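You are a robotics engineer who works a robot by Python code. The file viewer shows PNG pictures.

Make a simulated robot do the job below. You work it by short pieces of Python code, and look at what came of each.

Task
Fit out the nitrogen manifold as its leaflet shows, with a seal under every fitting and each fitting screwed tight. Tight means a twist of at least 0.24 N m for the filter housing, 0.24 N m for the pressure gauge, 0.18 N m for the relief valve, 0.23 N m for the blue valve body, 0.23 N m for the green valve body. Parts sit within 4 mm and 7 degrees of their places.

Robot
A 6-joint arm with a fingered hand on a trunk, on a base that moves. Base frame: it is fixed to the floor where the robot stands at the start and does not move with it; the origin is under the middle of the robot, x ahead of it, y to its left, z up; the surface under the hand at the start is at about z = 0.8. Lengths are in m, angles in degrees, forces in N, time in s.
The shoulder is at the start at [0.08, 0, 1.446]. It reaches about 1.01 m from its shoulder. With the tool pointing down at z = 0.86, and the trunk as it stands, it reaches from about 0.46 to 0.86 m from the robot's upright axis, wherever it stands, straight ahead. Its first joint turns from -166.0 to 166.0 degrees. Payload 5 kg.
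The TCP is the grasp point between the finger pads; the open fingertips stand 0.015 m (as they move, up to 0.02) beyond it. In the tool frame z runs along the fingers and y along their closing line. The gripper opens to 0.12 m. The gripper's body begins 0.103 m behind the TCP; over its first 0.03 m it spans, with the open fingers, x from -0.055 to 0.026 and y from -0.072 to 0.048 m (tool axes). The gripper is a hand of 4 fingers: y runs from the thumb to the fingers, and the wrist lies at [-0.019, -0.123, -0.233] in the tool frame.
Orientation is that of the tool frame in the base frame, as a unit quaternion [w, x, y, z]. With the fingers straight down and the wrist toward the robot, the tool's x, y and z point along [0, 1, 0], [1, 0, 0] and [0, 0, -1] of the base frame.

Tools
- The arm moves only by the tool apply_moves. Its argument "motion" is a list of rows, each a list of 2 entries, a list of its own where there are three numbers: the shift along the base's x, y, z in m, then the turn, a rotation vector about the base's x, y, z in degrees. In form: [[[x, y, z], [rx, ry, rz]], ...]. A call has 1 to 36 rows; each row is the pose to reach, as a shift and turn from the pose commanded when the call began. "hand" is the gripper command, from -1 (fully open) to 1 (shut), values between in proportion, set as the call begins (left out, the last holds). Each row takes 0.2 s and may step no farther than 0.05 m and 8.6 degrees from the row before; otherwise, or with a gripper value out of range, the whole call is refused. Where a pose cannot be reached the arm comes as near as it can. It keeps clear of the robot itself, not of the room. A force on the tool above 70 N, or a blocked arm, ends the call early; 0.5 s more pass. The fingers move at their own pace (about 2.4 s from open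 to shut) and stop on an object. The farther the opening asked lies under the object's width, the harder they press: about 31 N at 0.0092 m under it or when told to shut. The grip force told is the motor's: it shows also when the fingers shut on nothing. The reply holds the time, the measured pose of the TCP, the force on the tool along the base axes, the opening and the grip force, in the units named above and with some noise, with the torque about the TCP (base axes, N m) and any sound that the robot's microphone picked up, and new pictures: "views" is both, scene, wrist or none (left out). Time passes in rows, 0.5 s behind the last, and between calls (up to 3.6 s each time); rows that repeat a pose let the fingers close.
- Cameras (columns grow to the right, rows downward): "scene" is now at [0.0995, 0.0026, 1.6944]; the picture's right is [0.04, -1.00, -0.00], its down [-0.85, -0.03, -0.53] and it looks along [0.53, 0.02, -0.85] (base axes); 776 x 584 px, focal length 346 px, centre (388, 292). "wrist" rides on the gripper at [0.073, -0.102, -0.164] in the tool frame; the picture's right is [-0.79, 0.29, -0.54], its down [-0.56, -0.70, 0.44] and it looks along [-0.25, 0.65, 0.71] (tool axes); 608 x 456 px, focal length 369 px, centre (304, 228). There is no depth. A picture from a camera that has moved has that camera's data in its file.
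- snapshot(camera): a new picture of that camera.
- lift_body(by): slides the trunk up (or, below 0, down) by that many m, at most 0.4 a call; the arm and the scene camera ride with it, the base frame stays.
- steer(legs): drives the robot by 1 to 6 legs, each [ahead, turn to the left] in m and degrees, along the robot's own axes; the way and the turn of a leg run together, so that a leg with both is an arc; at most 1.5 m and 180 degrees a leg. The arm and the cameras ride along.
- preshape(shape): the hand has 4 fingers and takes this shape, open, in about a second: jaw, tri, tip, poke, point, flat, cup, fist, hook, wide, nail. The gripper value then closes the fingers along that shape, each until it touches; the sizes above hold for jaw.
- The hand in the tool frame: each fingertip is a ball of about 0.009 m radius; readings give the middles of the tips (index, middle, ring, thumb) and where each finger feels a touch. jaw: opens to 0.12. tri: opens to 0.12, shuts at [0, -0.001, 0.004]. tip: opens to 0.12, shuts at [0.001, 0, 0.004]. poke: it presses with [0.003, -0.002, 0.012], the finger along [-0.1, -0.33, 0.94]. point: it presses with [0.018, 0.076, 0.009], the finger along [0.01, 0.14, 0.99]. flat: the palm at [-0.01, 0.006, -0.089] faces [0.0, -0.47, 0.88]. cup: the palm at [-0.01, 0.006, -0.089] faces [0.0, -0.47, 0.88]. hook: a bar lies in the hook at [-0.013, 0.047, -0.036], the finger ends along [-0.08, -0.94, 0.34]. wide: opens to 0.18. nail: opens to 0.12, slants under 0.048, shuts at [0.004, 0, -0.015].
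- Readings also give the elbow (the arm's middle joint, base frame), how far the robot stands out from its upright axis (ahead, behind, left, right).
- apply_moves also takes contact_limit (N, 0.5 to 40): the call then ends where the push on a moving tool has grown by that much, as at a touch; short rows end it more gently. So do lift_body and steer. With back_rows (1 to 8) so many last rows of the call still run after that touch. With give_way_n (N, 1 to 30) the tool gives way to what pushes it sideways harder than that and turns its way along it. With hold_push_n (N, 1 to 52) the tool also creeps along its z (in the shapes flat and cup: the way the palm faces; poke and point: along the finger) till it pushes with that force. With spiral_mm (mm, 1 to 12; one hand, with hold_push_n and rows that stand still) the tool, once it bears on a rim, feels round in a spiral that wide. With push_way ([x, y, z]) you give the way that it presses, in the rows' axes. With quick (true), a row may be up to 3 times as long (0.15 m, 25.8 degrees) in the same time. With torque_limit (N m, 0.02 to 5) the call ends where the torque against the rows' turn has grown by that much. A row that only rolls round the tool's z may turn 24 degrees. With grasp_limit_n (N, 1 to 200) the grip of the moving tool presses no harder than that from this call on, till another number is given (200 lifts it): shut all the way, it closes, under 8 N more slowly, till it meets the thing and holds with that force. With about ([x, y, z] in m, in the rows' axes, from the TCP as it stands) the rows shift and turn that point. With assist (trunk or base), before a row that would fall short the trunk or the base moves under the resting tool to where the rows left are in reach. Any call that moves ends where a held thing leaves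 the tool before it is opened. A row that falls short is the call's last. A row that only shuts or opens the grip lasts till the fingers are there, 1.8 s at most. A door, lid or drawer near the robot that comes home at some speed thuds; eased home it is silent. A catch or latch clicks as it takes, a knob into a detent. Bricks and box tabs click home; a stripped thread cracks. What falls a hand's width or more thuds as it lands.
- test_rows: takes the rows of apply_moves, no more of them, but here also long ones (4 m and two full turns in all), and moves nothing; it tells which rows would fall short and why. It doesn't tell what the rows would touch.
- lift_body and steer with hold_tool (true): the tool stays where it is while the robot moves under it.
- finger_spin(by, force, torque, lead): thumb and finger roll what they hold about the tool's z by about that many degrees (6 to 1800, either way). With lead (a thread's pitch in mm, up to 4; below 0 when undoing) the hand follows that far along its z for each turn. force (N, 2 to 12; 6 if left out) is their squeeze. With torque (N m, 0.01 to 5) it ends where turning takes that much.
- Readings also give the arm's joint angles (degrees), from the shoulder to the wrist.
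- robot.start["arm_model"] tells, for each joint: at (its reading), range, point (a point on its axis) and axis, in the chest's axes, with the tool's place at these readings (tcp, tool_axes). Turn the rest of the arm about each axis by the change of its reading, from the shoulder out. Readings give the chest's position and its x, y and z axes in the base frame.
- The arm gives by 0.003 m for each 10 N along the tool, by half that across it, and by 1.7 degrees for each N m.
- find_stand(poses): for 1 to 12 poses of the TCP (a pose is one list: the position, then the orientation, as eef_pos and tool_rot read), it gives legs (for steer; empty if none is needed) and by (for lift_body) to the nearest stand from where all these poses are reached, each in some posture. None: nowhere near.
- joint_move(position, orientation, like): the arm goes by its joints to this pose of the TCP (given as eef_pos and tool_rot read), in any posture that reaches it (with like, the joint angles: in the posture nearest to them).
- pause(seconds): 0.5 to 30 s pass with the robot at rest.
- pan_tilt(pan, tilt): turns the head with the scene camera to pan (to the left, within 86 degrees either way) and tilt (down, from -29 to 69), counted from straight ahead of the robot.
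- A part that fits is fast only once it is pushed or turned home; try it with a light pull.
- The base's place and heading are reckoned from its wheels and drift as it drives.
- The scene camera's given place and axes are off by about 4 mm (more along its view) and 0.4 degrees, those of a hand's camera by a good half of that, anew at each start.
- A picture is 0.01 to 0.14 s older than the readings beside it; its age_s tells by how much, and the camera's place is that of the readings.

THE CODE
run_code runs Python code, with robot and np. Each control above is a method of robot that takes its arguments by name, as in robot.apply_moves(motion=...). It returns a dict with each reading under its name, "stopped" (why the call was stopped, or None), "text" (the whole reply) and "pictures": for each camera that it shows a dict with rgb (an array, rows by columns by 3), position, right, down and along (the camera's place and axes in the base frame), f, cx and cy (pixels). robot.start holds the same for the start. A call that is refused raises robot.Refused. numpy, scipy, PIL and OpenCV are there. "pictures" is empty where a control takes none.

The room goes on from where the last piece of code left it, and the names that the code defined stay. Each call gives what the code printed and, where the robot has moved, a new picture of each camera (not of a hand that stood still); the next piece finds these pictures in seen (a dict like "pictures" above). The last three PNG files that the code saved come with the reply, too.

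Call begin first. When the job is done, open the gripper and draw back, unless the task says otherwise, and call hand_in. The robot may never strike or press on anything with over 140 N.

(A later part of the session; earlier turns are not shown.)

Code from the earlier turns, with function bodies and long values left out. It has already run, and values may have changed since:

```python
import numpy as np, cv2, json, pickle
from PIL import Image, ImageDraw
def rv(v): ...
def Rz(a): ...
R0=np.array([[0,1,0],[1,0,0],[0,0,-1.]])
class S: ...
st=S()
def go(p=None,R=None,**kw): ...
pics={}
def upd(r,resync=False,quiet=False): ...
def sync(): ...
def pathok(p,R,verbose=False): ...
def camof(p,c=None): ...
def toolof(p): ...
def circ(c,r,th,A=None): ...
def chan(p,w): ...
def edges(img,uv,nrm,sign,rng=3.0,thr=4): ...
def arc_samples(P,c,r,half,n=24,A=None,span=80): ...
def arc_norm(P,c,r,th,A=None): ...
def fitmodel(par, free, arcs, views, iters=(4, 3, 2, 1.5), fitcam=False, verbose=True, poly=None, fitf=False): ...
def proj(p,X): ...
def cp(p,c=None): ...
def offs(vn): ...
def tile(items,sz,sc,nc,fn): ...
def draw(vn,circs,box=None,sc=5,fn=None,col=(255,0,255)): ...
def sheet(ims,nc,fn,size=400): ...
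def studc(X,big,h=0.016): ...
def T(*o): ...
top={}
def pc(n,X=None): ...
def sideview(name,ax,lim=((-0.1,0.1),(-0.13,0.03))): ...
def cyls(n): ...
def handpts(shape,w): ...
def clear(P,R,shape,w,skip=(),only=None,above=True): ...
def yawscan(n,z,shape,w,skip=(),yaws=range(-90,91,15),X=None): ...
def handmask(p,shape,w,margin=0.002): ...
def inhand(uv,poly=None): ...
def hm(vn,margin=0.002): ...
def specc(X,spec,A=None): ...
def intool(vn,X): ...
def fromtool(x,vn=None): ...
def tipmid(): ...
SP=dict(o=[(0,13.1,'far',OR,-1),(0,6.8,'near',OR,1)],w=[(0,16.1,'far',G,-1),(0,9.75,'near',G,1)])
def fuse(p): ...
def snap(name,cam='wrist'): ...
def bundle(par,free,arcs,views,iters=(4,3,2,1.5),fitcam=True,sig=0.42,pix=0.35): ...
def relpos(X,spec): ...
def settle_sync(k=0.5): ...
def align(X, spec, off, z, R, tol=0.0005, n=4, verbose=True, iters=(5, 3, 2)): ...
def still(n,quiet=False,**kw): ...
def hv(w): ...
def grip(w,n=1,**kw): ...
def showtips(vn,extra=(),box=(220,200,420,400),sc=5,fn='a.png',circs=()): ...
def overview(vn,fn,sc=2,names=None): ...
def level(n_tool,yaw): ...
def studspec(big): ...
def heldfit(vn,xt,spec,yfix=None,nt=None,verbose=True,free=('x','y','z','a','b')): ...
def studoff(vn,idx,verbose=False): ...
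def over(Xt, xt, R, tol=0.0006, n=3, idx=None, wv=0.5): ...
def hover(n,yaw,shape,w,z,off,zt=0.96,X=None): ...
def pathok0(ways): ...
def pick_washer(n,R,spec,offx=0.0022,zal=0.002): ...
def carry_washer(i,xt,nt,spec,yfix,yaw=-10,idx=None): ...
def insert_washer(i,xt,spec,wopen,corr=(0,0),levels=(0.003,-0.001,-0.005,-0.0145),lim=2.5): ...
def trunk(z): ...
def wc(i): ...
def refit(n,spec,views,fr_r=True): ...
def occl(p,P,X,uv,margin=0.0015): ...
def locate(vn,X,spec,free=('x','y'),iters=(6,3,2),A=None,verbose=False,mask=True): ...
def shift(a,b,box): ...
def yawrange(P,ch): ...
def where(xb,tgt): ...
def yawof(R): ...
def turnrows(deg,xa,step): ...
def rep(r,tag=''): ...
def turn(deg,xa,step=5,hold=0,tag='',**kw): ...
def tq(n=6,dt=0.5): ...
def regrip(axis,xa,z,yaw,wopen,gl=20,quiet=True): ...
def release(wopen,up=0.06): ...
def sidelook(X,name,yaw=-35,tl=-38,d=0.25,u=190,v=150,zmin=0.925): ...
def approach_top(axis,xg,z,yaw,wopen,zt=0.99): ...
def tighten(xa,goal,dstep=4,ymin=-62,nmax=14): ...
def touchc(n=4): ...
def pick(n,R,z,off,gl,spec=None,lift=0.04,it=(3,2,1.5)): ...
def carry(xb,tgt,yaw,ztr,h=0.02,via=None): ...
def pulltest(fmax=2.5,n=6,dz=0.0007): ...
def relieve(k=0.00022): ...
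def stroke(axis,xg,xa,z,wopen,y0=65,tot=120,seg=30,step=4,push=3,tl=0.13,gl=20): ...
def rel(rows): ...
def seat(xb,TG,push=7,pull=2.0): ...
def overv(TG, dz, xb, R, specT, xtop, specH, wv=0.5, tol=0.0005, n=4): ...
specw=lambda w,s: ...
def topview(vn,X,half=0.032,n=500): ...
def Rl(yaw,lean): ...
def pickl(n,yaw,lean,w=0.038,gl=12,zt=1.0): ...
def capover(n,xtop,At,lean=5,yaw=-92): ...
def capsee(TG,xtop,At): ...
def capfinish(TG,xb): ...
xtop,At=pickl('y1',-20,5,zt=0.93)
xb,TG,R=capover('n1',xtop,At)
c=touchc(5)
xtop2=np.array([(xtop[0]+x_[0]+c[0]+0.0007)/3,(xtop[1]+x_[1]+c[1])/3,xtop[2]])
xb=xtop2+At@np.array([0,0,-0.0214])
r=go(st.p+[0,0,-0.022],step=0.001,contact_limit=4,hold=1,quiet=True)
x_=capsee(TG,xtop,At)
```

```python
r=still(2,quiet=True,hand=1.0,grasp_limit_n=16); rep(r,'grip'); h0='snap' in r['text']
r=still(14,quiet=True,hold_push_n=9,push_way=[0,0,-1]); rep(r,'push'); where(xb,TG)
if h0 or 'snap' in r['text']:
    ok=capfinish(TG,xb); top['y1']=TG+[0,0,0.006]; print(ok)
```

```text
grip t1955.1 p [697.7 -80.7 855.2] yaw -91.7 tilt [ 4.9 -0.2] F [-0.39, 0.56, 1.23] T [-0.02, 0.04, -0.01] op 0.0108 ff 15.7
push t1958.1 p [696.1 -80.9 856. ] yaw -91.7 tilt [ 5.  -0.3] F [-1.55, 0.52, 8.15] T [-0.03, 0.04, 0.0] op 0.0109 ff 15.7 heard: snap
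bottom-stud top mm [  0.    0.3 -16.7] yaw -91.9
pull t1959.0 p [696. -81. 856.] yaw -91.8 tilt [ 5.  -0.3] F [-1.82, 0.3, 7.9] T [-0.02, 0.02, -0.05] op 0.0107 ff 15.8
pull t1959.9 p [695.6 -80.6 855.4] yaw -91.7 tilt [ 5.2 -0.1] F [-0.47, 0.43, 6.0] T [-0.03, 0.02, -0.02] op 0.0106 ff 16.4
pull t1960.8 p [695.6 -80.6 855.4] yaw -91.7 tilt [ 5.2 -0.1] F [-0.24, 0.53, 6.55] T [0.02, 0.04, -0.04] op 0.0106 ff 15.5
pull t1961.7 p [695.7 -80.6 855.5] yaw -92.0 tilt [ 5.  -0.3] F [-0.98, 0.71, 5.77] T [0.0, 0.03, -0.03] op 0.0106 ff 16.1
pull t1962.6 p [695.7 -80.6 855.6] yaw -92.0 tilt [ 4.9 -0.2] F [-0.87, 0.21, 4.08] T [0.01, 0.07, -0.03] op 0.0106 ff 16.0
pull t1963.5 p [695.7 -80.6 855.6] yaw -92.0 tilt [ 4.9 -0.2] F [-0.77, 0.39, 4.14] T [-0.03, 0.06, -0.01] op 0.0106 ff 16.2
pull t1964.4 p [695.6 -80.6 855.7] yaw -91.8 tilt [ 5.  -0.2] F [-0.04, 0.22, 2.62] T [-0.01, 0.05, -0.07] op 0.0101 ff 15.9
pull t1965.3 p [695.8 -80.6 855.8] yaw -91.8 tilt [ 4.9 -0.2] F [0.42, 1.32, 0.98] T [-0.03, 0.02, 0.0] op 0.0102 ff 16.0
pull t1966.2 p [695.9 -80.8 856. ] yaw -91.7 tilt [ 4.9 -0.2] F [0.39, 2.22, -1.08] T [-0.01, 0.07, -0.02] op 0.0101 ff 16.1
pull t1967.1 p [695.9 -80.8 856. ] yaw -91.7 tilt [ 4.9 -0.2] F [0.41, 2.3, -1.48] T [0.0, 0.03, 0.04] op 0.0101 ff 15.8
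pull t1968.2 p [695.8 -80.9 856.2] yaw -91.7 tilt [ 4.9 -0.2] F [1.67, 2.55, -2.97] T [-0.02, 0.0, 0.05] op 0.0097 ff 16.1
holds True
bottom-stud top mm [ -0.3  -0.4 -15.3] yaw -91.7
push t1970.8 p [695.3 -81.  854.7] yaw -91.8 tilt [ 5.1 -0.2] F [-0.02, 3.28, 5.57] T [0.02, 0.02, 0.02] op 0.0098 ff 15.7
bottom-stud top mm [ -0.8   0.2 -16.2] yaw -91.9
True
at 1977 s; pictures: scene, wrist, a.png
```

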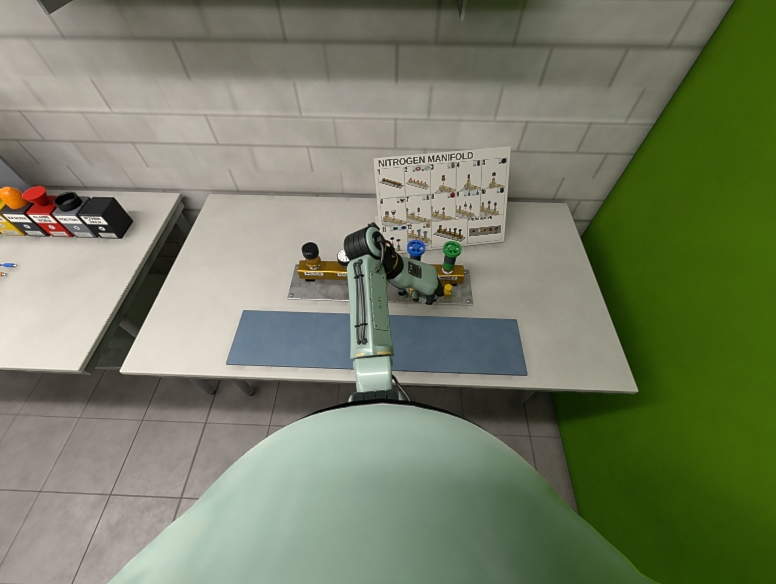

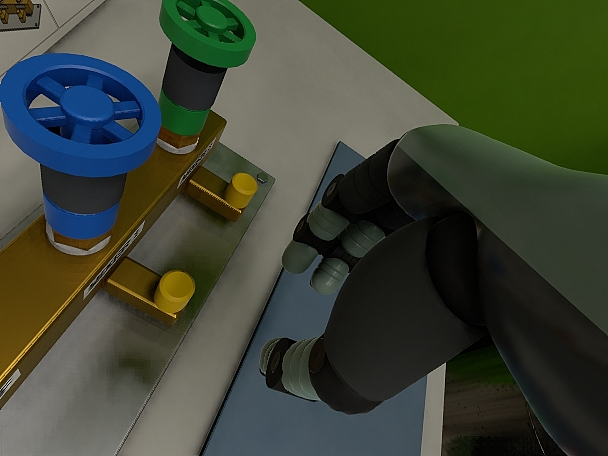

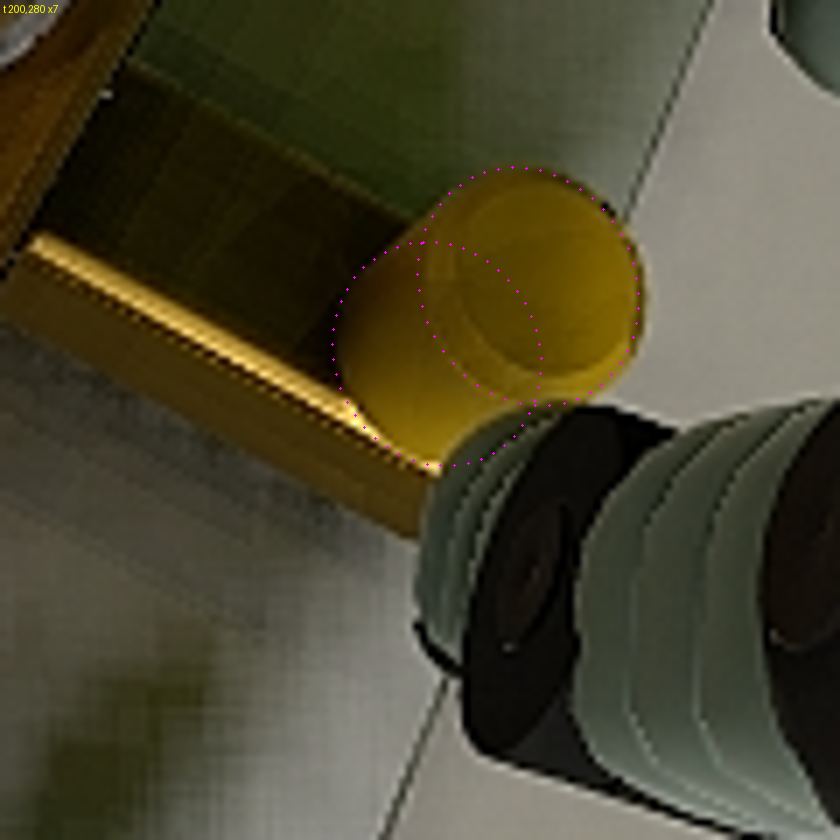

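```python
r=go([0.58,-0.10,0.93],Rz(-40)@R0,quiet=True); assert not r['stopped']
ims=[]
for i,y in enumerate((-0.20,-0.05,0.10,0.2)):
    Rr=Rz(-12)@R0@rv([-12,0,0]) if False else Rz(-12)@R0
    P=np.array([0.585,y,0.915]); assert pathok0([(P,Rr)])
    r=go(P,Rr,step=0.03,hold=3,quiet=True); assert not r['stopped']; snap('f%d'%i)
    ims.append(Image.fromarray(pics['f%d'%i]['rgb']).crop((100,0,608,260)).resize((1016,520),Image.BICUBIC))
W=Image.new('RGB',(2032,1040))
for i,im in enumerate(ims): W.paste(im,((i%2)*1016,(i//2)*520))
W.save('a.png')
print([ (i,[x for x in l['text'].split('\n') if 'heard' in x]) for i,l in enumerate(st.log) if 'heard' in l['text']])
```

```text
[(518, ['heard: snap']), (856, ['heard: snap']), (1296, ['heard: snap']), (1325, ['heard: snap']), (1371, ['heard: snap']), (1417, ['heard: snap'])]
at 1986 s; pictures: scene, wrist
```

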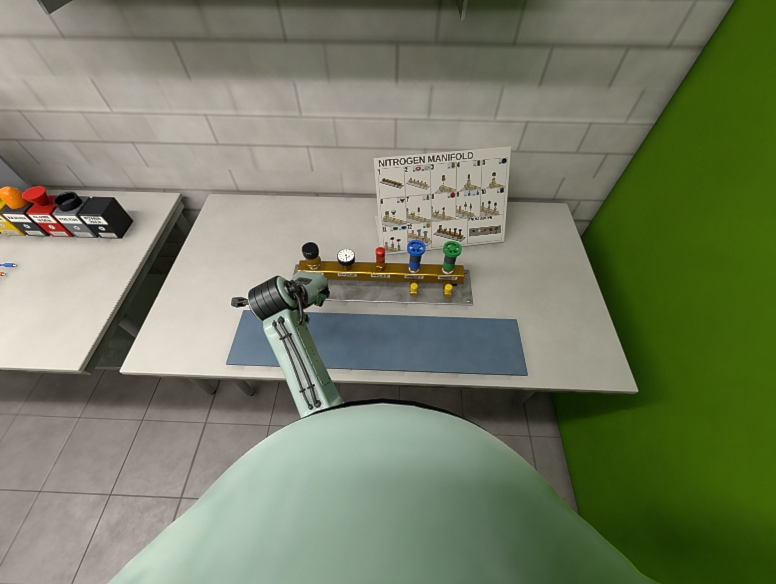

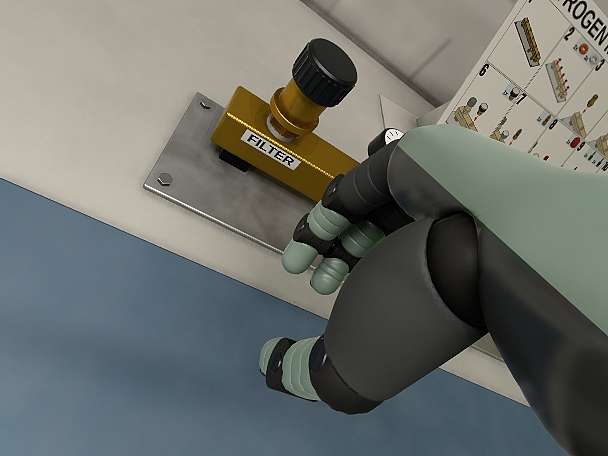

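View /a.png

```text
The path /a.png does not exist. Please provide a valid path.
```

```python
W.resize((1700,870),Image.LANCZOS).save('b.png')
```

```text
at 1986 s; pictures: b.png
```

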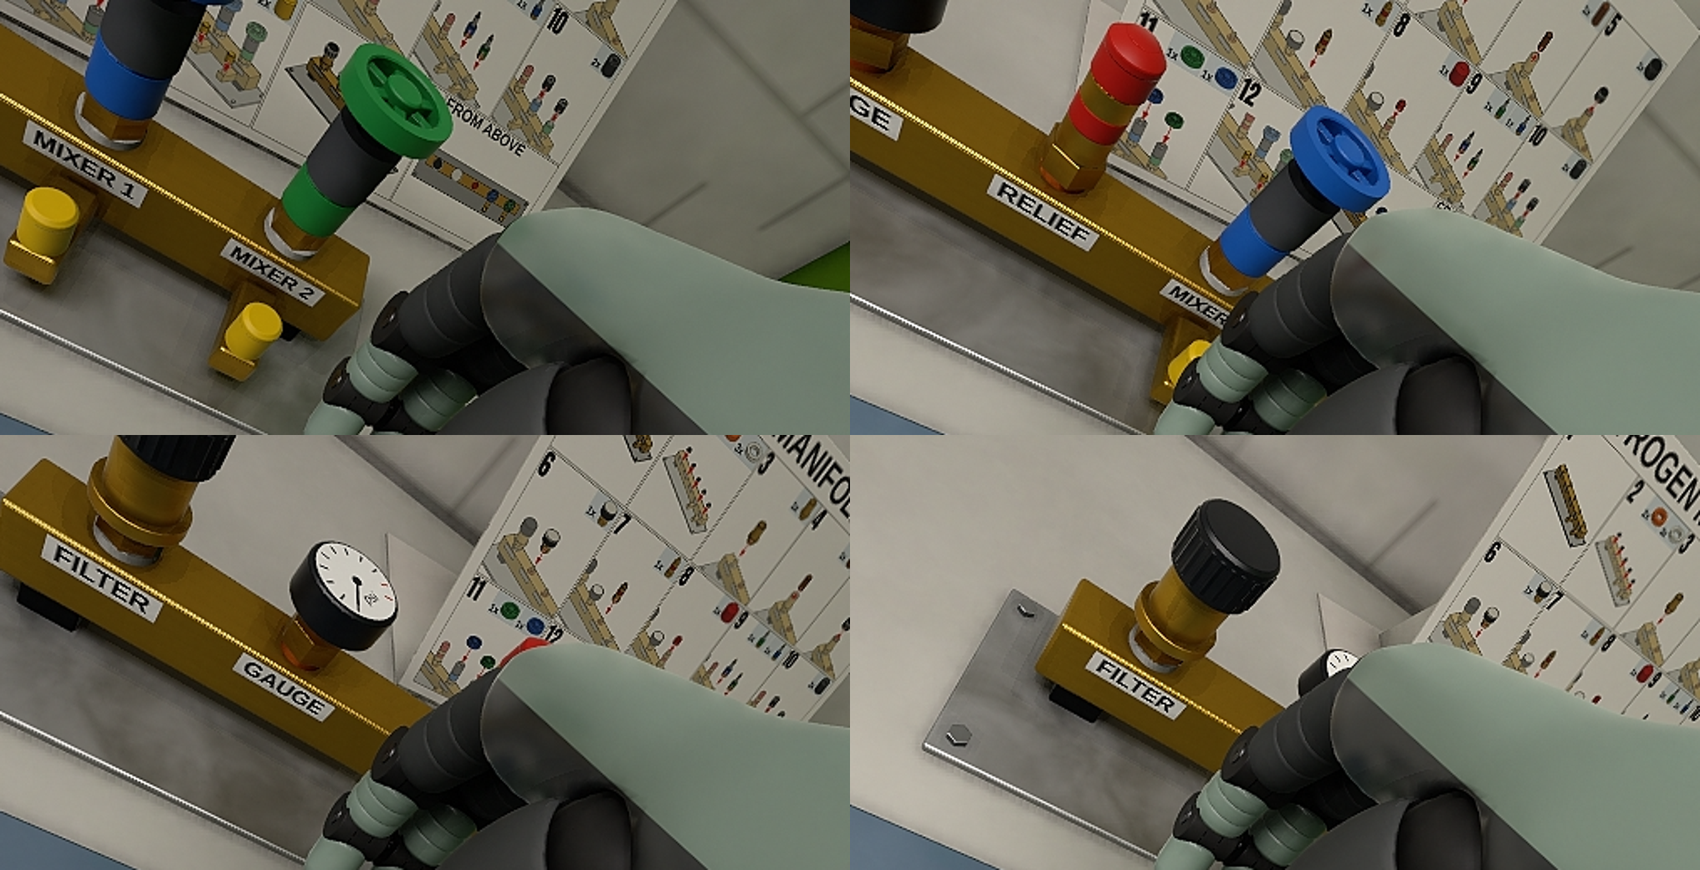

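```python
P=np.array([0.55,0.28,1.03]); Rr=Rz(10)@R0
if not pathok0([(P,Rr)]): P=np.array([0.58,0.25,0.98]); assert pathok0([(P,Rr)])
r=go(P,Rr,step=0.03,hold=2,quiet=True); print(r['stopped'])
r=still(8,hand=-1.0); upd(robot.pause(seconds=2.0),quiet=True)
p=robot.snapshot(camera='scene')['pictures']['scene']
Image.fromarray(p['rgb']).crop((260,130,540,390)).resize((1120,1040),Image.BICUBIC).save('c.png')
```

```text
None
t=1990.6 p [0.5491 0.277  1.0255] dR [-0.1  0.1 10. ] F [0.3, 0.9, 1.1] T [0.02, 0.01, 0.0] open 0.1191 ff 0.0 stop: None
   | mean force: [0.18, -0.01, -0.02]
   | joints allow a turn about the tool's z of: [40.0, -90.0]
at 1993 s; pictures: scene, wrist, c.png
```

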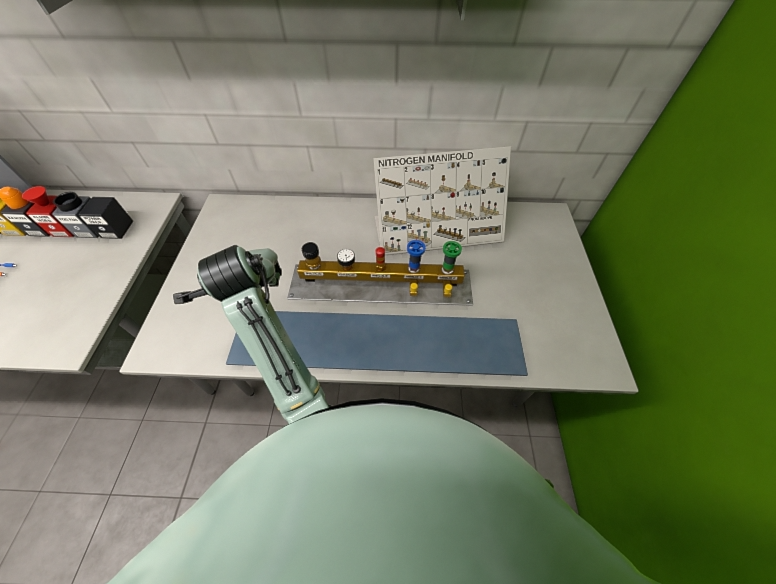

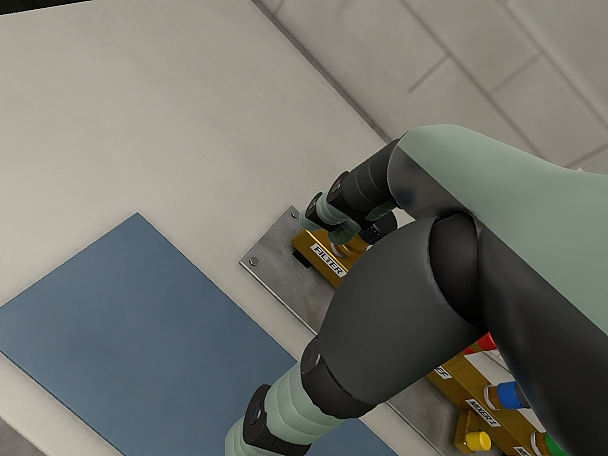

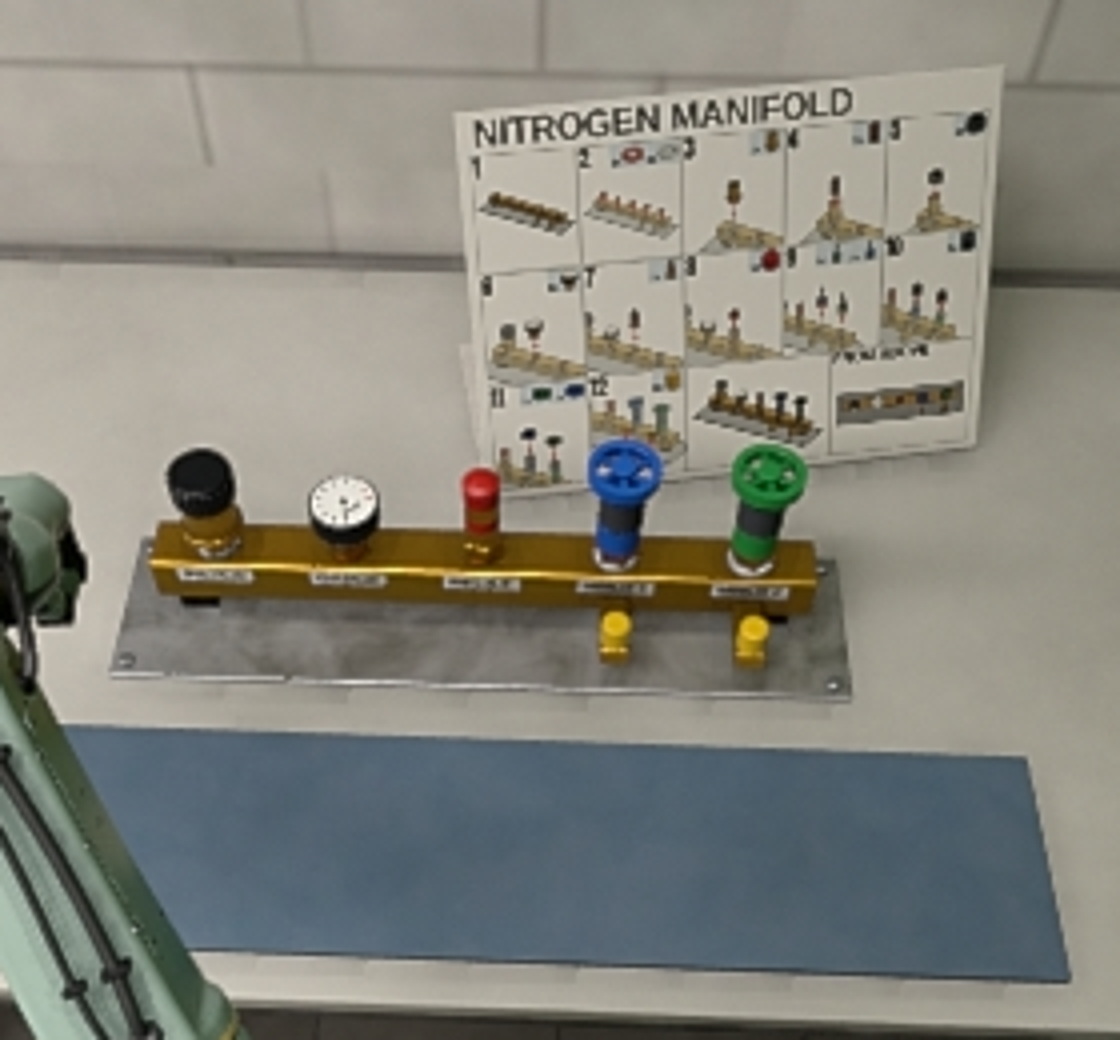

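Request:
hand_in()

```text
Handed in.
```

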